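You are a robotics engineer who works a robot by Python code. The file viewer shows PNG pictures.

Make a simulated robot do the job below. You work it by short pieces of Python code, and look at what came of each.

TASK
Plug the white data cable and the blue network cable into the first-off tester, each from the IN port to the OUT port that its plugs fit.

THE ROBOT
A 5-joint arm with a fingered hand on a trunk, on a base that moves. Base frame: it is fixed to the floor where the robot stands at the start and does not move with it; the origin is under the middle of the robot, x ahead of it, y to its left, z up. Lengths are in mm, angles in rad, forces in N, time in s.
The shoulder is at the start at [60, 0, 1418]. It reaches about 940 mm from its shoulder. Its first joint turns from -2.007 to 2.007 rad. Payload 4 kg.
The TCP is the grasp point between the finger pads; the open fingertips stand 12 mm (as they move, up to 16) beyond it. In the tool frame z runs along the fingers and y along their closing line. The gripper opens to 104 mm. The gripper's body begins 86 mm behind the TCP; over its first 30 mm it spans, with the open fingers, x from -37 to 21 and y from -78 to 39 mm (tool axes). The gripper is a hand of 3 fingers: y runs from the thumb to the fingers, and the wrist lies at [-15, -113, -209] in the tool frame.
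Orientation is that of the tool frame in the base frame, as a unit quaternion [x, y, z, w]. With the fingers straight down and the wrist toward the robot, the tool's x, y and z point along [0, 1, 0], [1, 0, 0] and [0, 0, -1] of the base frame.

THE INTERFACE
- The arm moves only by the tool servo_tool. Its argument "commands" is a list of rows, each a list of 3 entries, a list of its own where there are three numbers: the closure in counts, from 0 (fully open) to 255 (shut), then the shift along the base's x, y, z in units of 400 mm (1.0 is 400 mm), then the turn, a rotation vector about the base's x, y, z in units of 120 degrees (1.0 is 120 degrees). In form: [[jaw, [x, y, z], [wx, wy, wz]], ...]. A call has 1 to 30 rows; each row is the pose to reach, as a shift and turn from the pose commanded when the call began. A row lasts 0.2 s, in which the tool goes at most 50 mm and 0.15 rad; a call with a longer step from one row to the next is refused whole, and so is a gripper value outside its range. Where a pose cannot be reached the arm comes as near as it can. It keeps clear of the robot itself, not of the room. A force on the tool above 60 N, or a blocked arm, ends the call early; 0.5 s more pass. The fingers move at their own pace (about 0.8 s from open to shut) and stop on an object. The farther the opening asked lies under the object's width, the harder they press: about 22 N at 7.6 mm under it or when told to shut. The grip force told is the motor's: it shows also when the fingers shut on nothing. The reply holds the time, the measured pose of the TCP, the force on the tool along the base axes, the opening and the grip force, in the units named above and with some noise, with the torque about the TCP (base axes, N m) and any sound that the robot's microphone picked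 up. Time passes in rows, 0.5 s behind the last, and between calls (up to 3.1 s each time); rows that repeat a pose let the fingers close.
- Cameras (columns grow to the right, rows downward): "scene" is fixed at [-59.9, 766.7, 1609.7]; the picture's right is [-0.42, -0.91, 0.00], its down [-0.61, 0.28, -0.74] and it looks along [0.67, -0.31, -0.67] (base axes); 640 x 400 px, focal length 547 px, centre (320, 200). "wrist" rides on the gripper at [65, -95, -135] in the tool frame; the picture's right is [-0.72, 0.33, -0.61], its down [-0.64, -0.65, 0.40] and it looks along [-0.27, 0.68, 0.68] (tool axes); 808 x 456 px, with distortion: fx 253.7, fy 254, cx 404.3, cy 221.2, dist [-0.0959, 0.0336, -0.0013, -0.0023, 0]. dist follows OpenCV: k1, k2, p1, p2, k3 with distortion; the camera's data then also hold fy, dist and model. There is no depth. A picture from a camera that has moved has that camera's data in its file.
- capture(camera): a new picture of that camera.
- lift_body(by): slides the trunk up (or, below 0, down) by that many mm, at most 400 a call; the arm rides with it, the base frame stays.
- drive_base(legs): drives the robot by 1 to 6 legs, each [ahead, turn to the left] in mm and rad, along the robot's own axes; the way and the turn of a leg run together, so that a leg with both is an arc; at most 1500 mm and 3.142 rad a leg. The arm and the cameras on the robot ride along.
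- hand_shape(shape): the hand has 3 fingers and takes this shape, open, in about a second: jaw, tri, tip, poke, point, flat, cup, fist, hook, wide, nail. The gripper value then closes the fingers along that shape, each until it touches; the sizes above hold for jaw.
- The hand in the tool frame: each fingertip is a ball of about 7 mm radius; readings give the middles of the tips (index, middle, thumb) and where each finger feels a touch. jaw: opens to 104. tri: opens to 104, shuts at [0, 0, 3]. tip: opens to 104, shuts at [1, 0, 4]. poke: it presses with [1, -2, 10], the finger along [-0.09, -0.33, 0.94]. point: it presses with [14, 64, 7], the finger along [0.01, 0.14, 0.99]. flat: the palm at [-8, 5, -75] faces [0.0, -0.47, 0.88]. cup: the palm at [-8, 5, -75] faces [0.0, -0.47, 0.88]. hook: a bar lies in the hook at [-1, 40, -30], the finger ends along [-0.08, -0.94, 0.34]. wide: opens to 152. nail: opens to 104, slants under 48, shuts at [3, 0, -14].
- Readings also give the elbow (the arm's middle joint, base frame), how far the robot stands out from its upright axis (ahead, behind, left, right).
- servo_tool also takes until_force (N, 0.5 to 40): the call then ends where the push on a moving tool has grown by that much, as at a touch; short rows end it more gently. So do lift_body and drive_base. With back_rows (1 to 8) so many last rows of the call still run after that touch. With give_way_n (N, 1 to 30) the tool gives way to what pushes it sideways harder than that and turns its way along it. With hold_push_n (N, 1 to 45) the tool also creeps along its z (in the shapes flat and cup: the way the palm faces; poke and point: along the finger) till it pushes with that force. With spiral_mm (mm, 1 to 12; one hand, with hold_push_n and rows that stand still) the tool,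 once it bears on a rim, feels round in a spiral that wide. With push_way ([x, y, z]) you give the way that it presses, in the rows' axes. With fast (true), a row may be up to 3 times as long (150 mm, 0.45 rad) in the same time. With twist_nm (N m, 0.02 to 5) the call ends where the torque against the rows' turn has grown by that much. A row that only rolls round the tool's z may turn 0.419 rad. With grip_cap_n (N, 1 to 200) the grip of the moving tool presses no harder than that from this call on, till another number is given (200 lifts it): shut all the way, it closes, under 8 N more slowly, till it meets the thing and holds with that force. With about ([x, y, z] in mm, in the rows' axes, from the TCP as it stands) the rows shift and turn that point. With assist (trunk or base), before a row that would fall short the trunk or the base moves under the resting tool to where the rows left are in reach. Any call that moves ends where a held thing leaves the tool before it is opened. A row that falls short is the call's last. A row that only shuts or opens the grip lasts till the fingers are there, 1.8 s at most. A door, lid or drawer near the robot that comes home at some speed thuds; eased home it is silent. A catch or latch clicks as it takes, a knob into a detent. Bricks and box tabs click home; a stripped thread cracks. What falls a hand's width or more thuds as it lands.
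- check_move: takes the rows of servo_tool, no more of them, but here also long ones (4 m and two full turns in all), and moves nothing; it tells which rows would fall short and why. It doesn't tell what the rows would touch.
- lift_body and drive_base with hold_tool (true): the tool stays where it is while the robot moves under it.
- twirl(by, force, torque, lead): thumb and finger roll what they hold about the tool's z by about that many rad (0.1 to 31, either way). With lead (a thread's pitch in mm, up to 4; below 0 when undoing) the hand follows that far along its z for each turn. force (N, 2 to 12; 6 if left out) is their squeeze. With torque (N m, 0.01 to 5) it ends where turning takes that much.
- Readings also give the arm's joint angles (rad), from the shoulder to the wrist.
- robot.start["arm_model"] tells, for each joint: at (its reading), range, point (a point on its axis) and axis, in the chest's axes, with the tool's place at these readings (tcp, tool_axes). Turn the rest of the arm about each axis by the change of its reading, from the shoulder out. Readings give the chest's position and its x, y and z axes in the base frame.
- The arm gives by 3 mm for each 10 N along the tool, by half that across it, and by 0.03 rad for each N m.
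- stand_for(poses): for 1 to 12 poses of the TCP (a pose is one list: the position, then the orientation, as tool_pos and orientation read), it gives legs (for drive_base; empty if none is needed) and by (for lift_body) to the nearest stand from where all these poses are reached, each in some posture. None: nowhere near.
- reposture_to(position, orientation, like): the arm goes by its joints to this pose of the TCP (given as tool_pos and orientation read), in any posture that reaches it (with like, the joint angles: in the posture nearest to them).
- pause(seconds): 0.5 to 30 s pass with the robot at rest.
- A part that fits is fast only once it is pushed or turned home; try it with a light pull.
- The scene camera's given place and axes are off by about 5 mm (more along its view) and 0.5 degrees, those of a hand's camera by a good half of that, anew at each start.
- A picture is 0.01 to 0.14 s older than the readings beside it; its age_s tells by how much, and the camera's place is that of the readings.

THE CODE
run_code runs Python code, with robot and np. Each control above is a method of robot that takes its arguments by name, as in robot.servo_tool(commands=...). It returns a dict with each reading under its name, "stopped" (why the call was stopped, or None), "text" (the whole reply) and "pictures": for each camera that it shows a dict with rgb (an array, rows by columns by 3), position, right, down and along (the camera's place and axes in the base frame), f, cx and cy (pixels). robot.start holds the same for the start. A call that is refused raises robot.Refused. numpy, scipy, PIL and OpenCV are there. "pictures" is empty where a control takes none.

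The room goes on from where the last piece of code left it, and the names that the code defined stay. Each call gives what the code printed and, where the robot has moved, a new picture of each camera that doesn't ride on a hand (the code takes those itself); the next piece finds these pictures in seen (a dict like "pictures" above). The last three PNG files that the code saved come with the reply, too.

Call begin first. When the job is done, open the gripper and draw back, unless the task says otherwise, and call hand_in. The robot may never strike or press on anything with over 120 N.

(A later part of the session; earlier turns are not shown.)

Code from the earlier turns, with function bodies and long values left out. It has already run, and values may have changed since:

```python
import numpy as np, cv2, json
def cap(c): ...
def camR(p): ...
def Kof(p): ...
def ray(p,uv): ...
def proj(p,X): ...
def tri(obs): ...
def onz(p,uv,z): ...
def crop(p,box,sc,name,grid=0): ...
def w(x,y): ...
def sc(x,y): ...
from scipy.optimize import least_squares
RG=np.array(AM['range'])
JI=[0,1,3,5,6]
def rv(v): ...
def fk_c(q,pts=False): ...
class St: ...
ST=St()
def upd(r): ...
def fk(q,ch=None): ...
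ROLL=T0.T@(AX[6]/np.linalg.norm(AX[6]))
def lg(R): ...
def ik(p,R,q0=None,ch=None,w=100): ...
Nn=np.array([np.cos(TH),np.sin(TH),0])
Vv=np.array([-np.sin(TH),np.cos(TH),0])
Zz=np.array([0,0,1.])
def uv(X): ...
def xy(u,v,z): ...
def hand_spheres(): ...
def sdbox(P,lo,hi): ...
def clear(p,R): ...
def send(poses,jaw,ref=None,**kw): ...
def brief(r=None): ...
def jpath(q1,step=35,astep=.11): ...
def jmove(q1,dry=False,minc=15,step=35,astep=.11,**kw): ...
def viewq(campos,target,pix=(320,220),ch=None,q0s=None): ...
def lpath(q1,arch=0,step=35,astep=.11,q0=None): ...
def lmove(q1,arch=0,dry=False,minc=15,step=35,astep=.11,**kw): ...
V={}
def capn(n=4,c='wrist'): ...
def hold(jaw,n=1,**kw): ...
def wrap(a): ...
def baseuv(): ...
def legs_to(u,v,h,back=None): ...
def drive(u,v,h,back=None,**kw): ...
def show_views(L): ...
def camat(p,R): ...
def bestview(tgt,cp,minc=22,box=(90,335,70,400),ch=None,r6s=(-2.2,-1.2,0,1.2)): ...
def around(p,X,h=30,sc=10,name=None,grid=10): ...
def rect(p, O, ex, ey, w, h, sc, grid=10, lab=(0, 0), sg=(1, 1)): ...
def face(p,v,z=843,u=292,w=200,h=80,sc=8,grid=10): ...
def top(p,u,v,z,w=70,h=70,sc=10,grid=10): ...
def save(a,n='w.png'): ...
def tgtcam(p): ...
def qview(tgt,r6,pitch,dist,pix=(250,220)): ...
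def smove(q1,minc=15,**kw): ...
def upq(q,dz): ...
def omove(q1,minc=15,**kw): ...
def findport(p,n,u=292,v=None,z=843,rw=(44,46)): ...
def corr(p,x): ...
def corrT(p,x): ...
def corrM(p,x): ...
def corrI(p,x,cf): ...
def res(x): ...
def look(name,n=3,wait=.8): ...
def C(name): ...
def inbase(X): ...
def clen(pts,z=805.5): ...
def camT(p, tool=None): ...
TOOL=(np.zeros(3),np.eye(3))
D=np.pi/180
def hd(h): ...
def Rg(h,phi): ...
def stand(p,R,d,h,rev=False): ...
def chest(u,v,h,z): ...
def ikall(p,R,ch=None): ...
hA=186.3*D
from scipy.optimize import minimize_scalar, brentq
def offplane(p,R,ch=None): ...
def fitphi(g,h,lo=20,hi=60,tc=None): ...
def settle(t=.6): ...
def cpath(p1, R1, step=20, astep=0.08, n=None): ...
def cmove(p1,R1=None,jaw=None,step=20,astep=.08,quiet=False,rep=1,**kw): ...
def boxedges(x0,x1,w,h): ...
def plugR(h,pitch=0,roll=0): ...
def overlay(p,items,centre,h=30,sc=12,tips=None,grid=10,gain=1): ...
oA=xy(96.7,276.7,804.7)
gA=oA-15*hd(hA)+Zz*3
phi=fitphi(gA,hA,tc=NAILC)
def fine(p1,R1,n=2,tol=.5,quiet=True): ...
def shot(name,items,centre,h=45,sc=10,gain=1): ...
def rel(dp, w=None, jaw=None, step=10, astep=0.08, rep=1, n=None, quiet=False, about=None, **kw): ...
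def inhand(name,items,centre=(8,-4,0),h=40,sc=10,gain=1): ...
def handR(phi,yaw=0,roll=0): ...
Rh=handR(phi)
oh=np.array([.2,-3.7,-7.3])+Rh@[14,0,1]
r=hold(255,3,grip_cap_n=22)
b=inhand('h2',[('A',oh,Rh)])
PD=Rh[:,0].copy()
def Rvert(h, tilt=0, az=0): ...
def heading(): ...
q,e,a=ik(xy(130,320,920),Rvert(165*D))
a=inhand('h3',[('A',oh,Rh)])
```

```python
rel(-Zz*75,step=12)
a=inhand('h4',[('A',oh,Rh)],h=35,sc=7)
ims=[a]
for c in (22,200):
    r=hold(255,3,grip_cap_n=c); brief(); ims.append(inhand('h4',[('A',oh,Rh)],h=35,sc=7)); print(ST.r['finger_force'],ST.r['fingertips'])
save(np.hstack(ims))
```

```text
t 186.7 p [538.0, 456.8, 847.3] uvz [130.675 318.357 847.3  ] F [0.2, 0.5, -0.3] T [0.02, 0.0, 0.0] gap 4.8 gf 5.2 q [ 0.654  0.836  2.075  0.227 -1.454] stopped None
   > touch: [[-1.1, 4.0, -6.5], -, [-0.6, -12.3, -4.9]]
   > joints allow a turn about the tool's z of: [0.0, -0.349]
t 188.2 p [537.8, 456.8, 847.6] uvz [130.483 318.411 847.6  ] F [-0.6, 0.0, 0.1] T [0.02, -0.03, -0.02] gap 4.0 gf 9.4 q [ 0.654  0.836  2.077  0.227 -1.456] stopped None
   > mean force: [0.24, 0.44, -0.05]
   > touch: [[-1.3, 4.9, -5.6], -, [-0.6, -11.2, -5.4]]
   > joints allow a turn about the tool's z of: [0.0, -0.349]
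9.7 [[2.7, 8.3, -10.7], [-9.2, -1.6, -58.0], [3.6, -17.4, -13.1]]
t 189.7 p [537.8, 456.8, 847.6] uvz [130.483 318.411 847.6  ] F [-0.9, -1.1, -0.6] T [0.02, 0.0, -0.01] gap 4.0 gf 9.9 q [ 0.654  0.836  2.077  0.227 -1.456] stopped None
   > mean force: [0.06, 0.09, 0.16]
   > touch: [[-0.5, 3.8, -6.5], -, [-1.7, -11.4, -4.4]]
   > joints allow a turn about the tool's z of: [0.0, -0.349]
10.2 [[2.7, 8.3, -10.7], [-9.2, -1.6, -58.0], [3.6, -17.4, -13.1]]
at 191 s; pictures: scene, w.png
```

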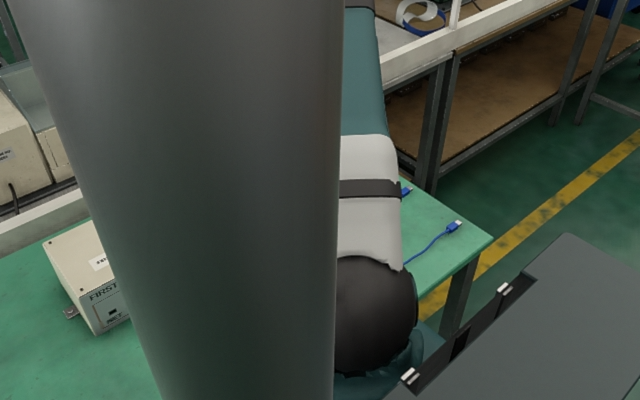

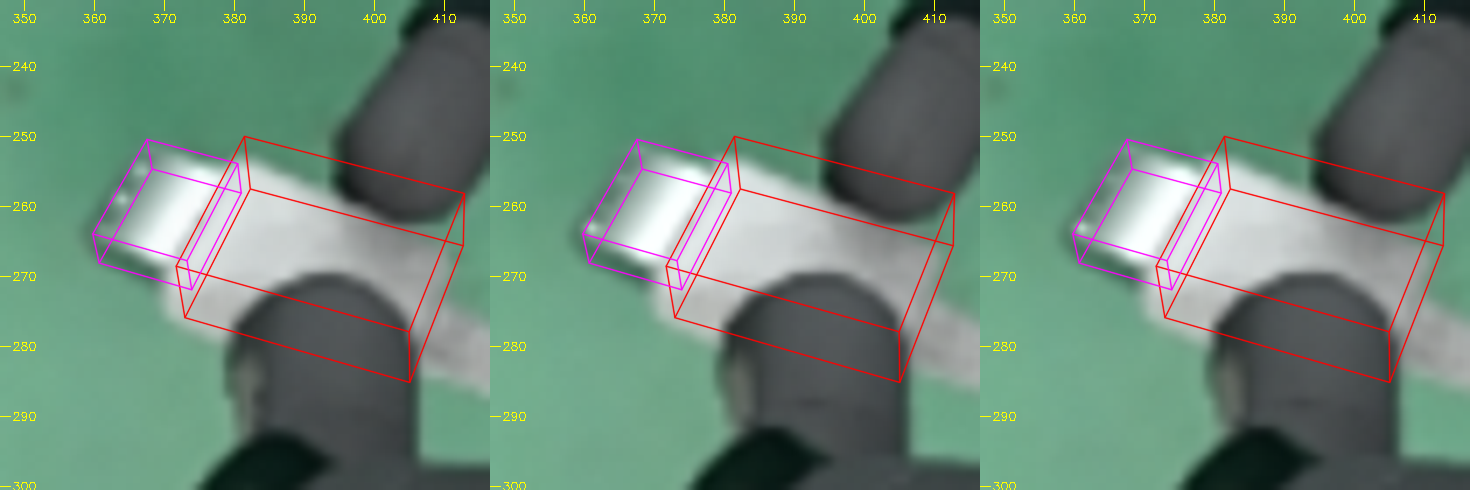

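```python
rel(Zz*40+Vv*20-Nn*30,step=12)
upd(robot.lift_body(by=60,hold_tool=True)); brief()
r=upd(robot.drive_base(legs=[[-215,0]],hold_tool=True)); brief(); print(baseuv())
save(crop(cap('scene'),(200,150,480,380),5,None,20))
```

```text
t 191.9 p [503.7, 469.0, 886.4] uvz [100.935 339.353 886.4  ] F [-0.2, 0.2, 0.5] T [0.03, -0.03, -0.02] gap 4.0 gf 10.4 q [ 0.658  0.679  2.236  0.222 -1.459] stopped None
   > touch: [[-0.2, 4.1, -6.5], -, [-1.3, -13.0, -5.1]]
   > joints allow a turn about the tool's z of: [0.0, -0.349]
t 193.4 p [503.9, 469.8, 886.3] uvz [101.343 340.07  886.3  ] F [0.6, 0.4, -0.7] T [-0.01, -0.01, 0.0] gap 3.9 gf 10.1 q [ 0.654  0.859  2.169  0.11  -1.456] stopped None
   > touch: [[-1.4, 3.3, -5.5], -, [-0.8, -11.9, -5.4]]
t 198.1 p [504.4, 471.9, 886.7] uvz [102.391 341.957 886.7  ] F [-0.2, 0.7, 0.3] T [0.02, 0.0, 0.01] gap 3.6 gf 9.7 q [ 0.414  1.096  1.468  0.576 -1.213] stopped None
   > touch: [[-2.1, 3.9, -6.0], -, [0.1, -12.1, -5.0]]
[-426.798  562.298    0.026]
at 198 s; pictures: scene, w.png
```

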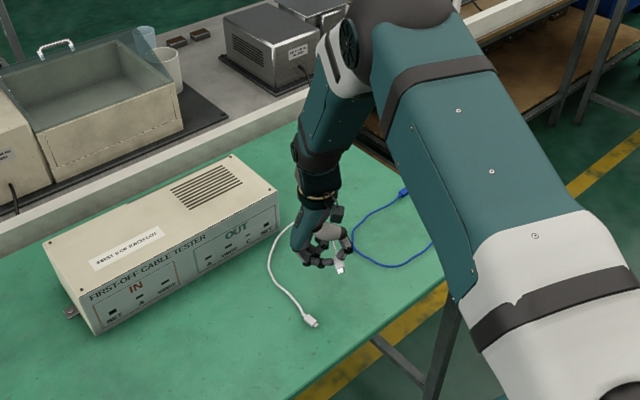

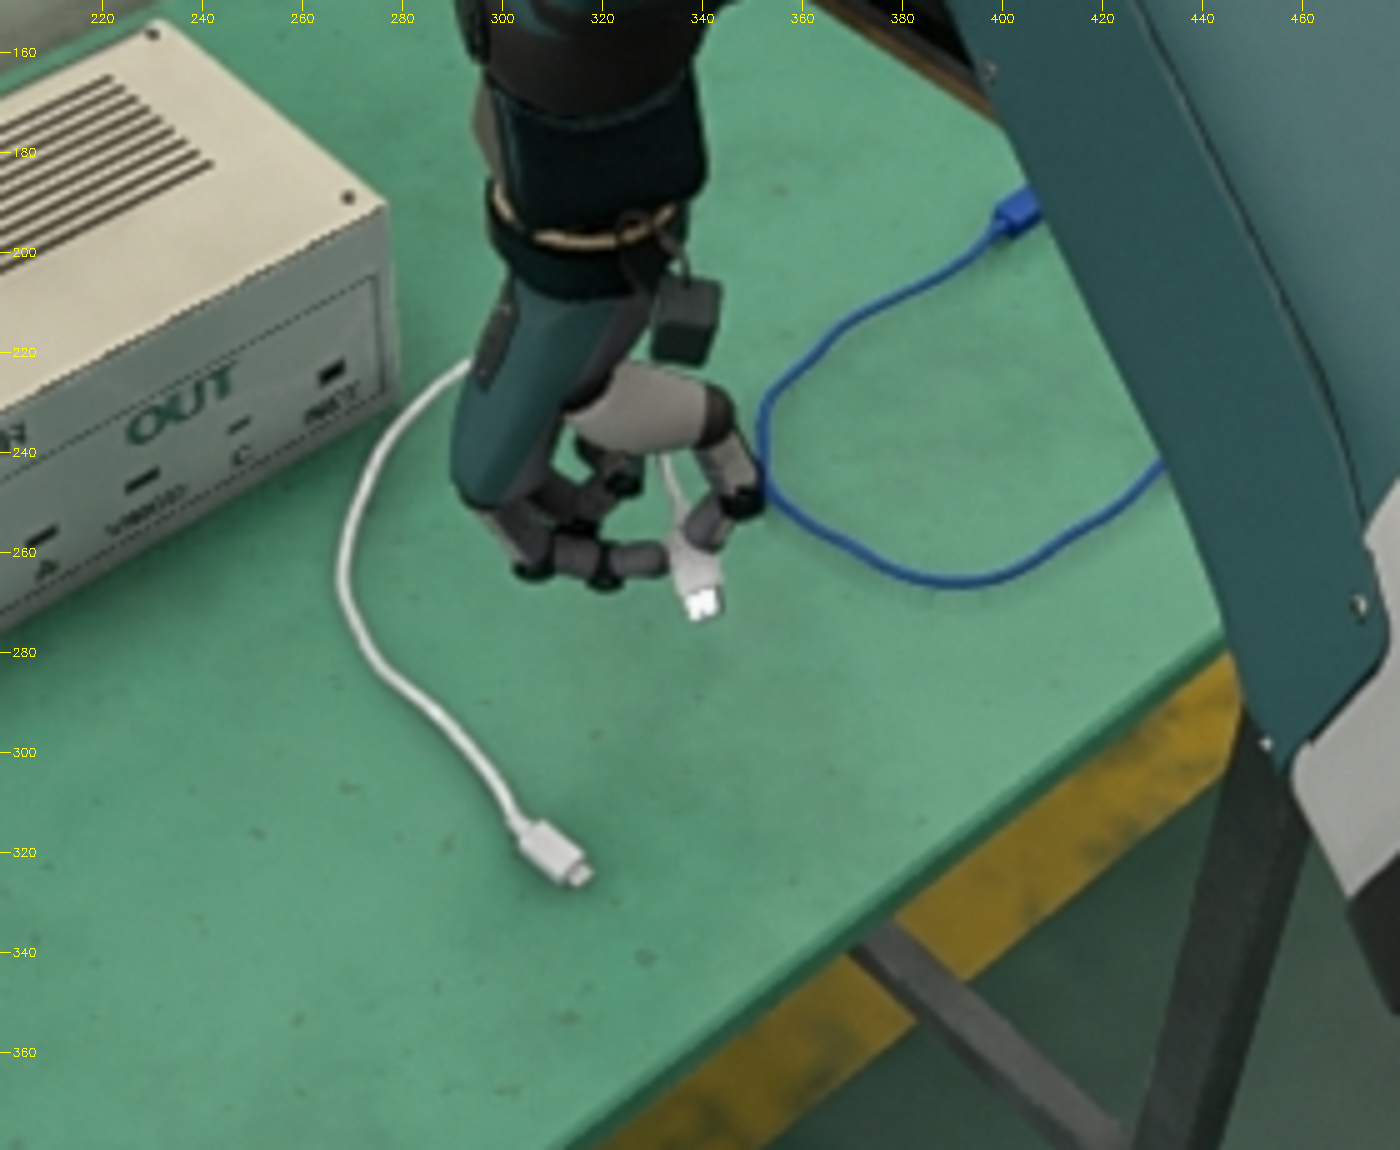

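```python
def sview(n='w.png',box=(60,130,480,400),sc=4): save(crop(cap('scene'),box,sc,None,20),n)
q,e,a=ik(xy(130,380,1020),Rvert(140*D,10*D,-20*D)); print(q,e,a)
lmove(q,step=15,astep=.05)
upd(robot.lift_body(by=80)); brief()
def azim(p):
    w=uv(p)-uv(ST.cp+ST.cR@[60,0,0]); return np.arctan2(w[1],w[0])
def levelq(p,phi,rev=False):
    # level plug at TCP p with the heading the arm allows
    def f(h): return offplane(p,Rg(h,phi))
    h0=azim(p)+np.arctan2(.6,.8*np.sin(phi))+(np.pi if rev else 0)
    h=brentq(f,h0-.6,h0+.6); q,e,a=ikall(p,Rg(h,phi)); return q,h,e,a
q,h,e,a=levelq(xy(210,420,1160),41*D); print(q,h/D,e,a)
sview('w2.png')
lmove(q,step=15,astep=.06); sview()
```

```text
[ 0.356  0.755  1.659  0.554 -0.718] 0.0118842539900366 0.003868168112557714
rows 10 min clear [ 73.042 105.909] err 0.0
t 200.5 p [520.3, 514.9, 1020.1] uvz [ 129.296  379.078 1020.1  ] F [1.1, -0.4, 0.1] T [0.0, -0.04, -0.02] gap 3.6 gf 10.2 q [ 0.358  0.757  1.656  0.557 -0.721] stopped None
   > touch: [[-0.8, 3.5, -6.2], -, [-0.3, -11.8, -5.4]]
   > joints allow a turn about the tool's z of: [0.0, 0.0]
t 202.0 p [520.8, 514.3, 1098.2] uvz [ 129.616  378.365 1098.2  ] F [0.4, 0.1, 0.4] T [0.04, 0.03, 0.01] gap 3.7 gf 9.7 q [ 0.358  0.757  1.655  0.557 -0.723] stopped None
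   > touch: [[-0.5, 4.2, -6.2], -, [-1.2, -11.9, -4.8]]
[ 0.329  0.608  2.093 -0.483  0.965] 31.70536688469025 0.00031341704459920576 2.346358787699294e-05
rows 31 min clear [283.429 194.902] err 0.0
t 209.3 p [587.4, 578.5, 1160.2] uvz [ 211.059  422.231 1160.2  ] F [0.3, 1.2, 0.2] T [-0.01, 0.01, 0.0] gap 3.6 gf 9.6 q [ 0.328  0.607  2.093 -0.478  0.967] stopped None
   > touch: [[-1.1, 4.5, -5.9], -, [-0.2, -12.1, -5.3]]
   > joints allow a turn about the tool's z of: [0.0, 0.0]
at 209 s; pictures: scene, w2.png, w.png
```

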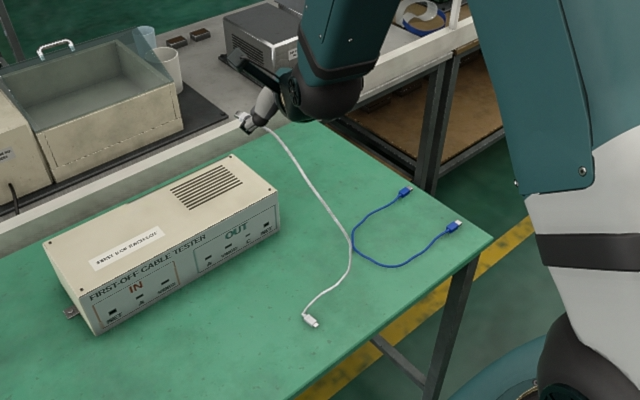

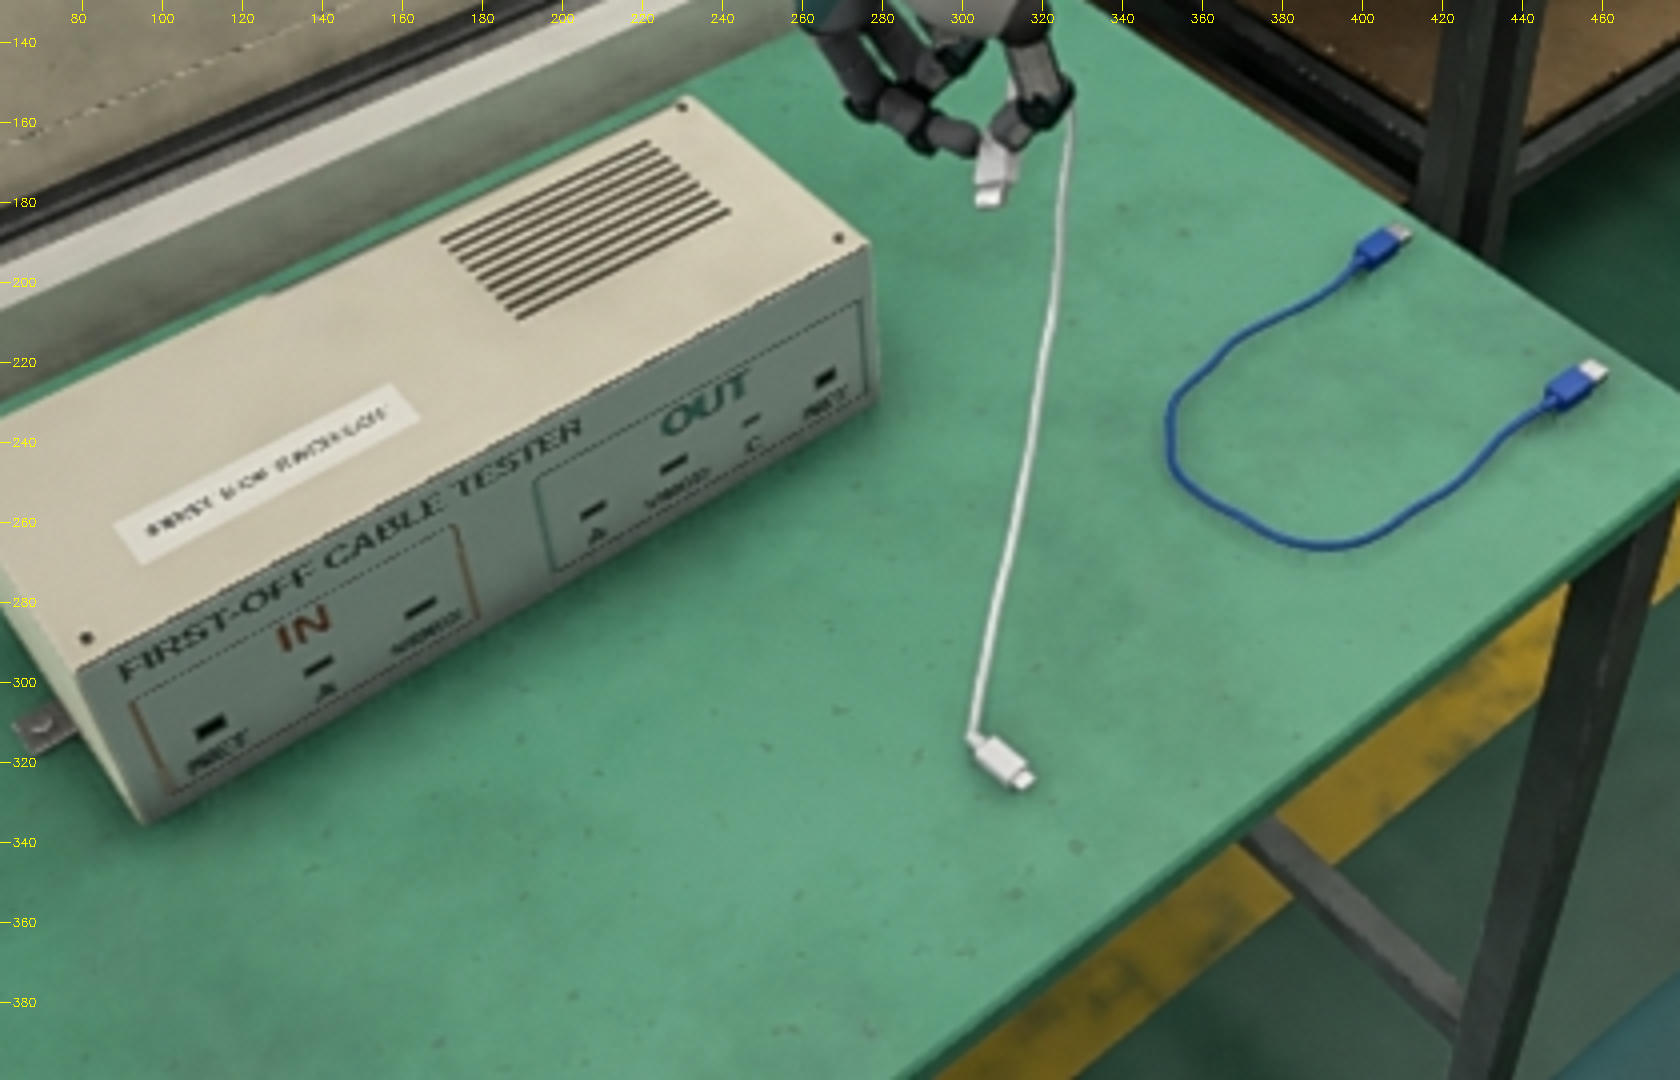

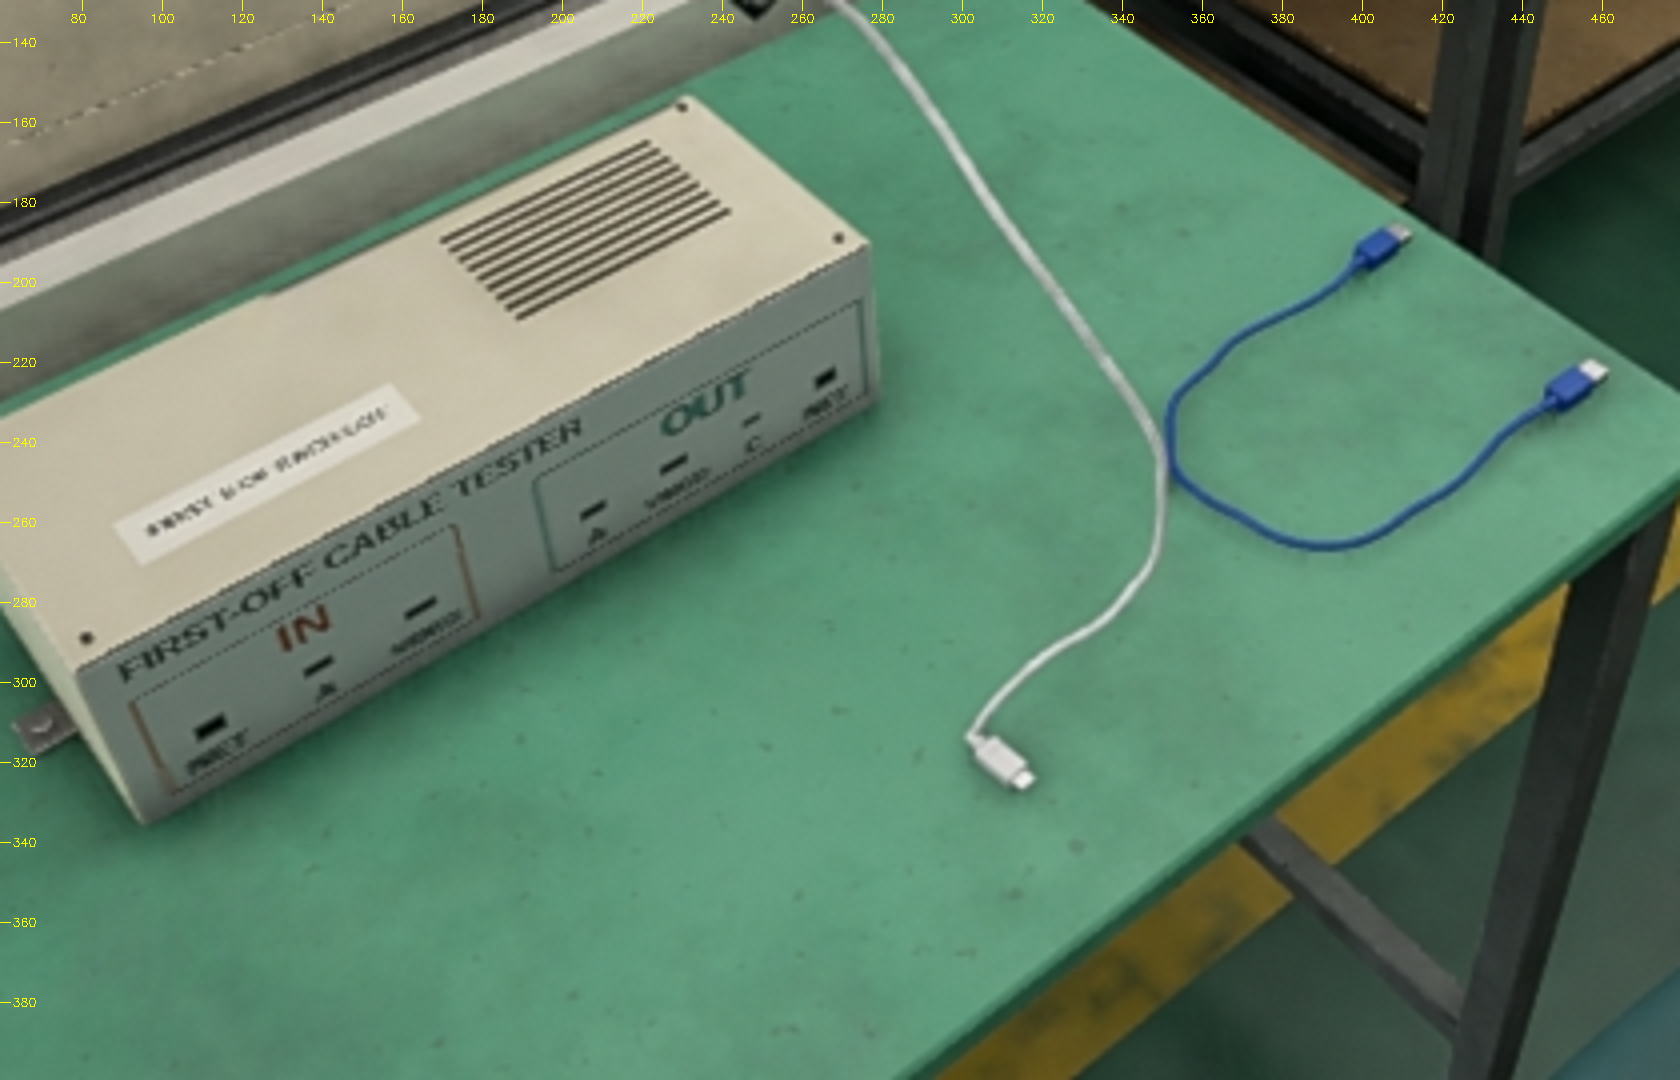

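```python
upd(robot.lift_body(by=50)); brief()
sview('w2.png',(160,100,440,380),4)
rel(Zz*50,step=6); settle(2)
sview('w.png',(160,100,440,380),4)
```

```text
t 210.7 p [586.9, 578.5, 1210.6] uvz [ 210.577  422.366 1210.6  ] F [-0.6, -0.5, 0.4] T [0.0, 0.0, 0.06] gap 3.6 gf 10.9 q [ 0.328  0.606  2.093 -0.476  0.965] stopped None
   > touch: [[-1.3, 4.1, -6.0], -, [-1.1, -11.8, -4.4]]
t 213.3 p [588.4, 577.5, 1260.2] uvz [ 211.752  420.998 1260.2  ] F [-0.1, -0.1, 0.2] T [0.02, 0.0, 0.04] gap 3.6 gf 9.5 q [ 0.33   0.483  2.096 -0.36   0.965] stopped None
   > touch: [[-1.1, 4.0, -5.5], -, [-0.6, -12.6, -4.2]]
   > joints allow a turn about the tool's z of: [0.0, 0.0]
at 215 s; pictures: scene, w2.png, w.png
```

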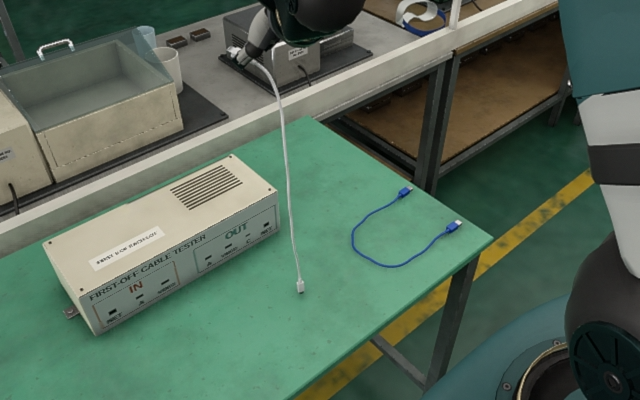

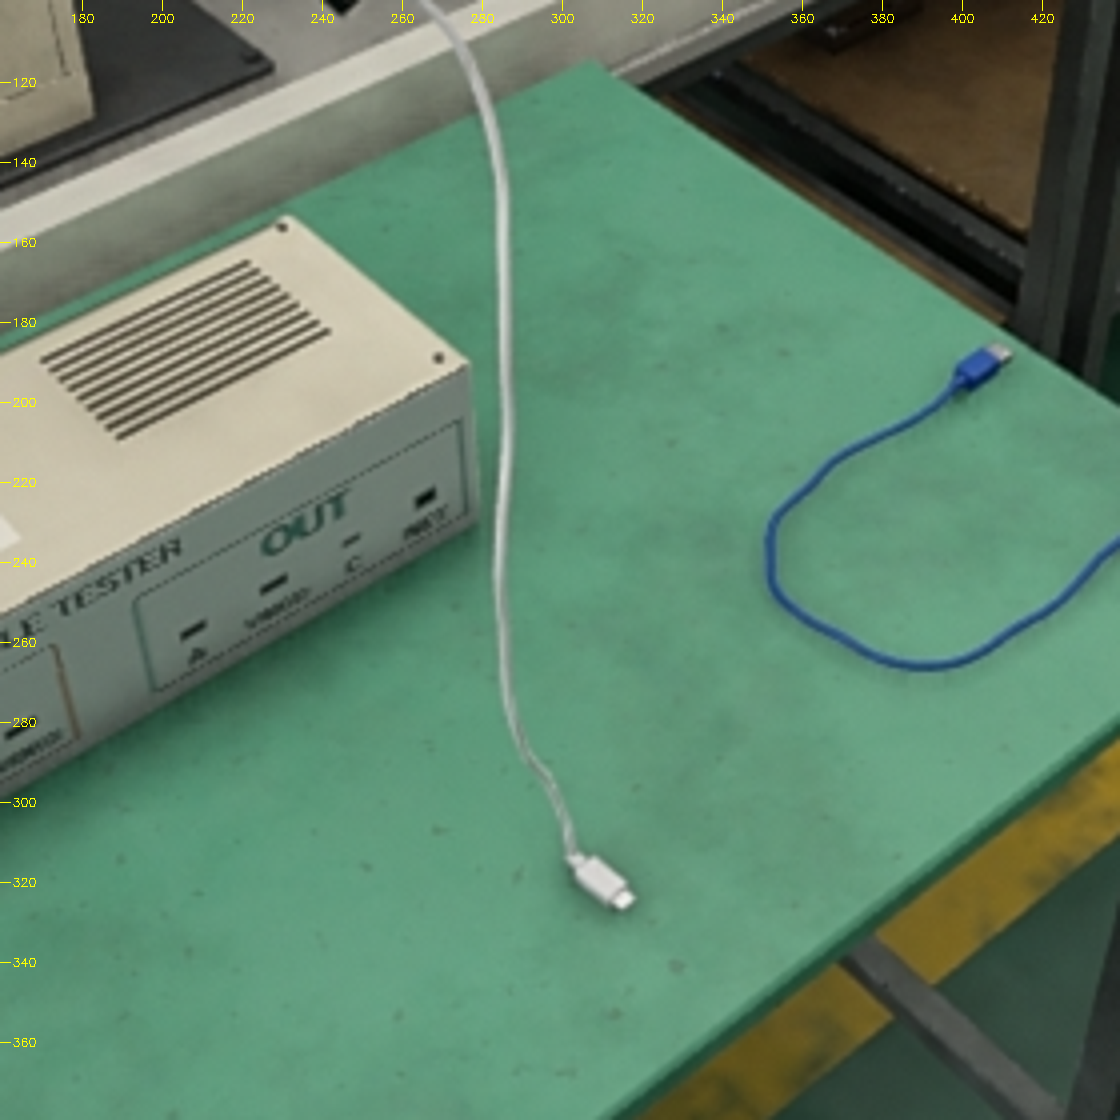

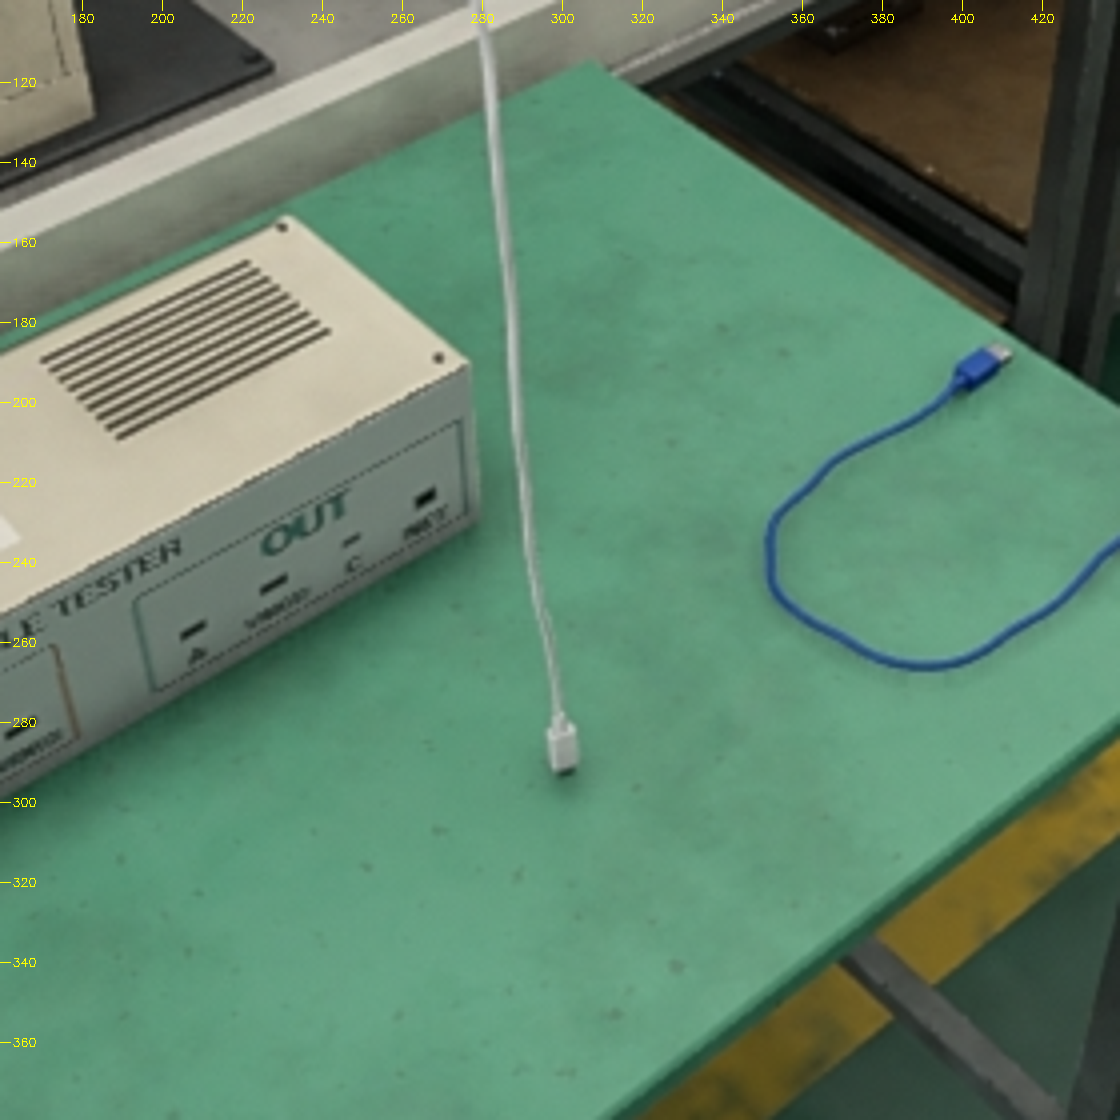

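```python
rel(Zz*12,step=6,quiet=True); rel(Nn*65+Vv*25,step=5,quiet=True); settle(2)
a=crop(cap('scene'),(220,200,360,340),5,None,20)
rel(-Zz*18,step=4,quiet=True); settle(1)
b=crop(cap('scene'),(220,200,360,340),5,None,20)
rel(-Nn*110-Zz*28,step=7); settle(1)
c=crop(cap('scene'),(220,200,360,340),5,None,20)
save(np.hstack([a,b,c]))
```

```text
t 228.8 p [537.5, 589.1, 1225.9] uvz [ 165.865  445.892 1225.9  ] F [0.6, 0.0, 0.1] T [-0.03, -0.04, 0.0] gap 3.6 gf 10.4 q [ 0.311  0.485  2.267 -0.536  0.979] stopped None
   > touch: [[-0.7, 3.5, -5.5], -, [-0.2, -11.9, -5.1]]
   > joints allow a turn about the tool's z of: [0.0, 0.0]
at 230 s; pictures: scene
```

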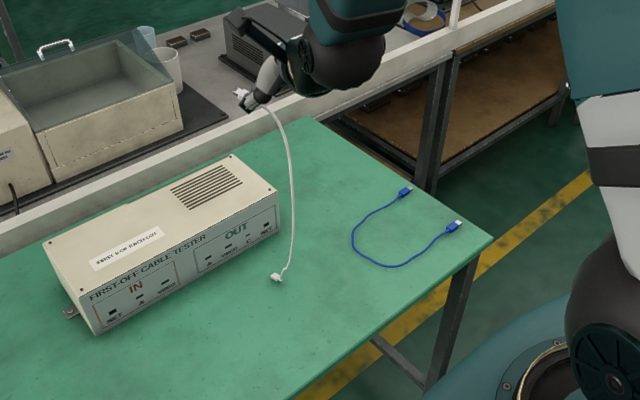

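```python
save(np.hstack([a[150:600,80:530],b[150:600,80:530],c[150:600,80:530]]),'w2.png')
p=capn(4,'scene'); save(crop(p,(245,245,315,305),14,None,10),'w3.png')
```

```text
at 230 s; pictures: w2.png, w3.png
```

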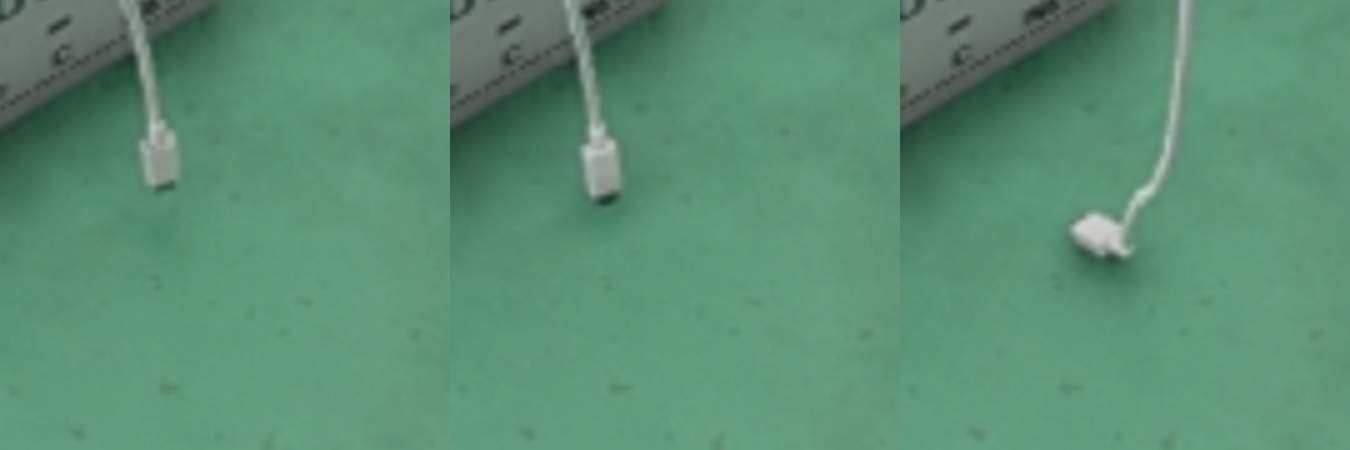

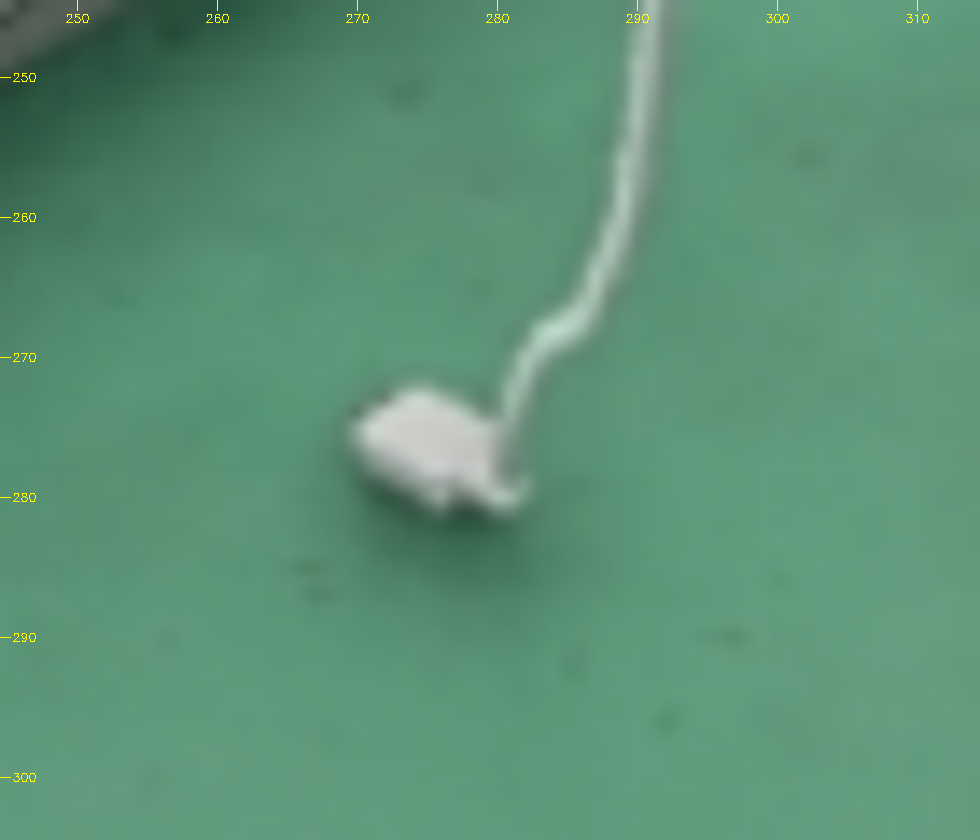

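```python
for tgt in (xy(130,465,1130),xy(120,520,1040),xy(140,590,950)):
    q,h,e,a=levelq(tgt,41*D); print(q,h/D,e,a); lmove(q,step=10,astep=.04)
sview()
a=inhand('h5',[('A',oh,Rh)]); save(a,'w2.png')
```

```text
[ 0.292  0.745  2.321 -0.849  0.965] 33.79315480506002 9.489838447036525e-05 6.057135460872942e-06
rows 11 min clear [331.248 261.742] err 0.0
t 232.7 p [495.6, 598.3, 1128.6] uvz [ 127.997  466.049 1128.6  ] F [0.2, -0.6, 0.0] T [0.0, -0.02, 0.01] gap 3.6 gf 10.2 q [ 0.291  0.749  2.321 -0.846  0.969] stopped None
   > touch: [[-1.0, 4.0, -7.1], -, [0.4, -11.9, -4.5]]
   > joints allow a turn about the tool's z of: [0.0, 0.0]
[ 0.188  1.039  2.228 -1.049  0.965] 39.760902684584366 0.00020540469518716596 1.266609711990497e-05
rows 11 min clear [241.248 193.863] err 0.0
t 235.3 p [472.9, 650.1, 1042.5] uvz [ 120.104  522.051 1042.5  ] F [0.2, 0.1, 0.3] T [-0.02, -0.02, -0.04] gap 3.6 gf 9.6 q [ 0.188  1.037  2.232 -1.054  0.96 ] stopped None
   > touch: [[-1.3, 4.4, -5.7], -, [-0.2, -12.1, -4.5]]
   > joints allow a turn about the tool's z of: [0.0, 0.0]
[ 0.044  1.316  1.972 -1.069  0.965] 48.01049113910893 0.000450558416334454 2.886730882378034e-05
rows 12 min clear [151.249 118.586] err 0.0
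t 238.1 p [472.4, 721.1, 951.6] uvz [138.766 590.556 951.6  ] F [0.7, 0.8, -0.6] T [0.0, 0.02, 0.01] gap 3.6 gf 10.2 q [ 0.045  1.314  1.977 -1.079  0.967] stopped None
   > touch: [[-0.4, 4.1, -6.0], -, [-0.9, -12.3, -5.7]]
   > joints allow a turn about the tool's z of: [0.0, 0.0]
at 239 s; pictures: scene, w.png, w2.png
```

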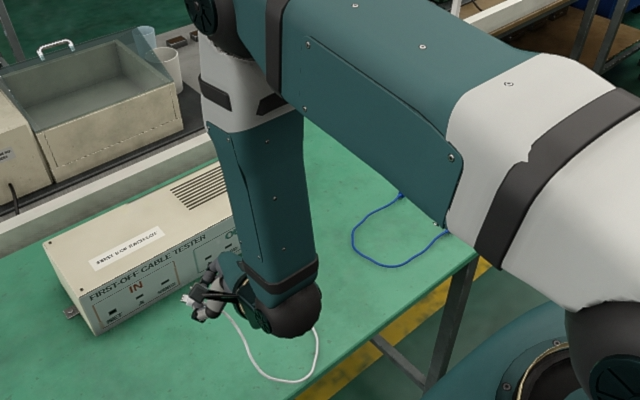

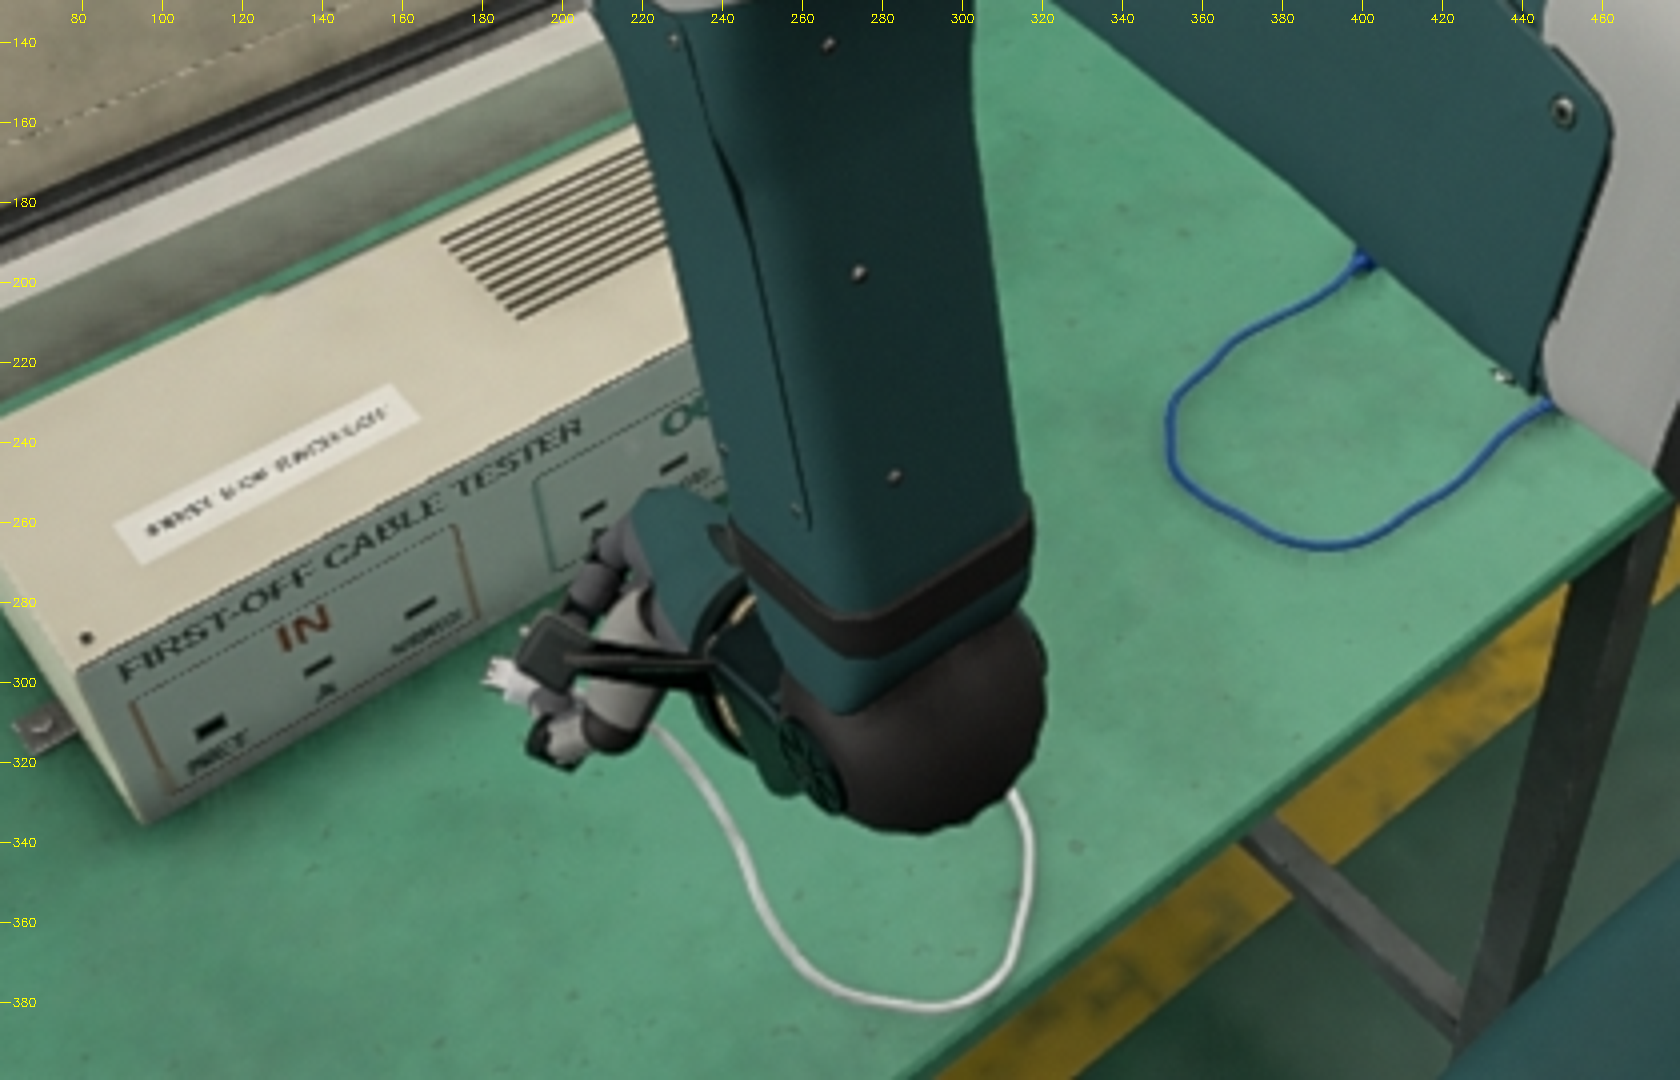

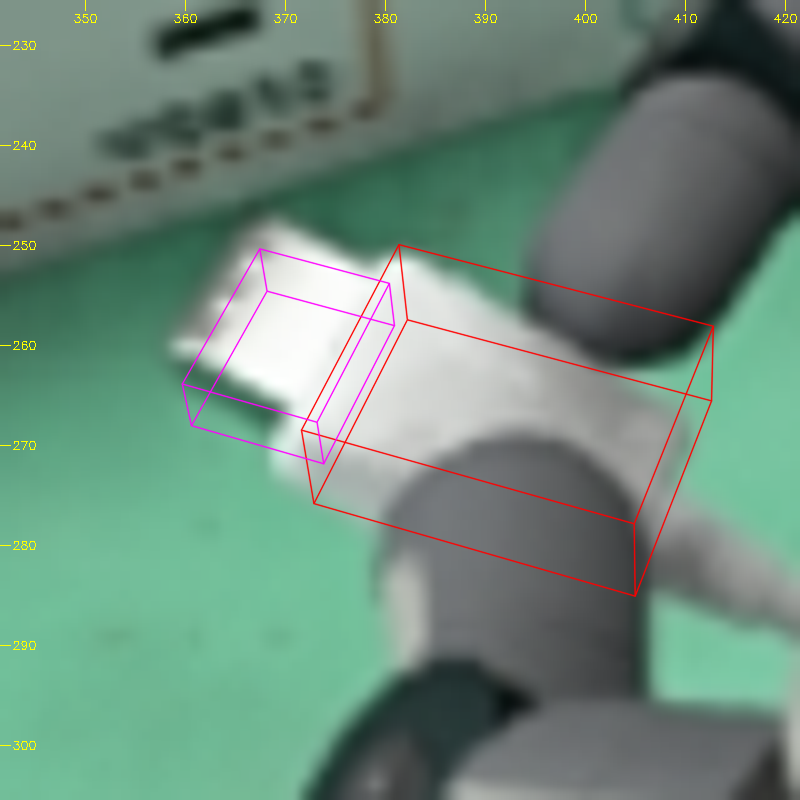

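```python
q,h,e,a=levelq(xy(170,610,900),41*D); lmove(q,step=10,astep=.04)
upd(robot.lift_body(by=-200,hold_tool=True)); brief()
r=upd(robot.drive_base(legs=[[0,-np.pi/2-baseuv()[2]]],hold_tool=True)); brief(); print(baseuv(),heading())
```

```text
rows 7 min clear [101.249  73.092] err 0.0
t 240.7 p [497.4, 748.7, 898.7] uvz [170.281 610.394 898.7  ] F [0.6, 0.1, 0.5] T [0.02, -0.01, -0.02] gap 3.6 gf 10.0 q [ 0.007  1.466  1.744 -0.99   0.963] stopped None
   > touch: [[-1.2, 3.8, -6.2], -, [-2.1, -12.3, -5.1]]
   > joints allow a turn about the tool's z of: [0.0, 0.0]
t 242.7 p [496.1, 748.2, 899.7] uvz [168.895 610.263 899.7  ] F [0.1, -1.0, 0.5] T [0.0, -0.01, 0.01] gap 3.6 gf 10.4 q [ 0.007  1.463  1.747 -0.99   0.963] stopped None
   > touch: [[-0.5, 4.0, -5.5], -, [-1.2, -11.8, -5.3]]
   > out of reach, approached as far as the arm can: row 1
t 244.4 p [496.9, 749.6, 899.4] uvz [170.043 611.395 899.4  ] F [0.0, -0.2, -0.1] T [0.01, 0.0, 0.01] gap 3.6 gf 10.0 q [-0.098  1.466  1.745 -0.993  0.967] stopped None
   > touch: [[-1.1, 3.5, -5.8], -, [-1.4, -11.9, -5.1]]
   > cut short: leg 1
[-429.66   563.203   -0.065] (np.float64(50.800807506561874), np.float64(0.03411297714965381))
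at 244 s; pictures: scene
```

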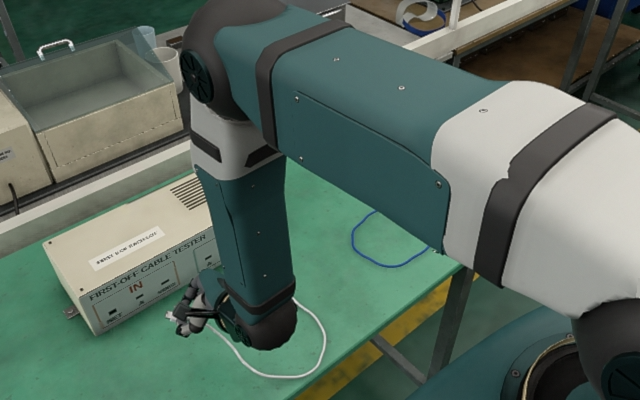

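```python
q,e,a=ik(xy(110,680,900),Rvert(45*D)); print(q,e,a)
lmove(q,step=12,astep=.06)
r=upd(robot.lift_body(by=-150,hold_tool=True)); brief(); print(ST.cp)
r=upd(robot.drive_base(legs=[[0,-np.pi/2-baseuv()[2]]],hold_tool=True)); brief(); print(baseuv(),heading())
```

```text
[-0.246  1.294  1.535  0.312  1.45 ] 3.1782663716359794e-10 1.0468066522449088e-06
rows 17 min clear [73.165 76.062] err 0.0
t 248.2 p [419.4, 800.1, 903.7] uvz [109.029 680.921 903.7  ] F [-0.3, 0.5, 1.1] T [-0.02, 0.01, 0.02] gap 3.6 gf 9.6 q [-0.248  1.288  1.545  0.309  1.456] stopped None
   > touch: [[-2.0, 4.0, -5.7], -, [-1.4, -12.2, -5.6]]
   > joints allow a turn about the tool's z of: [0.349, 0.0]
t 250.1 p [419.4, 800.0, 903.6] uvz [109.002 680.824 903.6  ] F [-0.3, 0.1, -0.7] T [-0.02, -0.02, 0.02] gap 3.6 gf 9.5 q [-0.248  1.288  1.545  0.307  1.454] stopped None
   > touch: [[-0.7, 4.5, -5.4], -, [-0.7, -11.8, -4.9]]
   > out of reach, approached as far as the arm can: row 1
[ -64.   538.5 1404.7]
t 254.4 p [425.7, 789.6, 902.5] uvz [112.264 669.111 902.5  ] F [-0.2, -0.8, -1.1] T [-0.01, 0.02, 0.01] gap 0.0 gf 14.0 q [-0.401  1.292  1.532  0.318  1.468] stopped stopped in leg 1: the held thing left the tool; the commanded pose is now the measured one
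   > heard: thud
   > stopped in leg 1: the held thing left the tool; the commanded pose is now the measured one
[-424.452  557.695   -0.228] (np.float64(43.56269930787583), np.float64(-31.671695832694105))
at 254 s; pictures: scene
```

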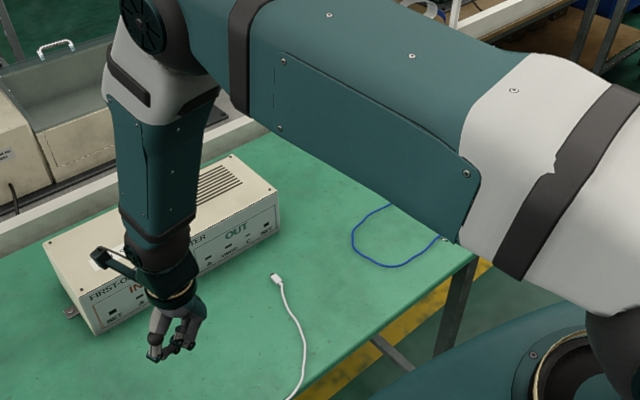

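```python
hold(150,2)
p=look('lost'); crop(p,(0,0,808,456),2,'w.png',50); print(ST.r['text'])
```

```text
clock: 256.4
tool_pos: [425.7, 789.6, 902.5]
orientation: [0.913, 0.259, -0.087, -0.304]
contact_force: [-0.2, 0.3, 0.4]
mean force: [-0.31, 0.13, 0.0]
torque: [0.0, -0.02, 0.04]
finger_gap: 41.8
finger_force: 0.0
shape: nail
fingertips: [[0.2, 29.1, -13.4], [-9.0, -3.4, -46.5], [0.2, -29.8, -14.4]]
joint angles: [-0.401, 1.292, 0.0, 1.534, 0.0, 0.318, 1.468]
elbow: [298.9, 687.8, 1460.6]
trunk travel left (down, up): [-918.0, 72.0]
robot x, y, heading: [-61.1, 537.6, 0.045]
stands out: [578.0, 286.0, 326.0, 326.0]
chest position: [-64.0, 538.5, 1404.7]
chest axes: [[0.9988, 0.0482, -0.0001], [-0.0482, 0.9988, -0.0002], [0.0, 0.0002, 1.0]]
at 256 s; pictures: scene, w.png
```

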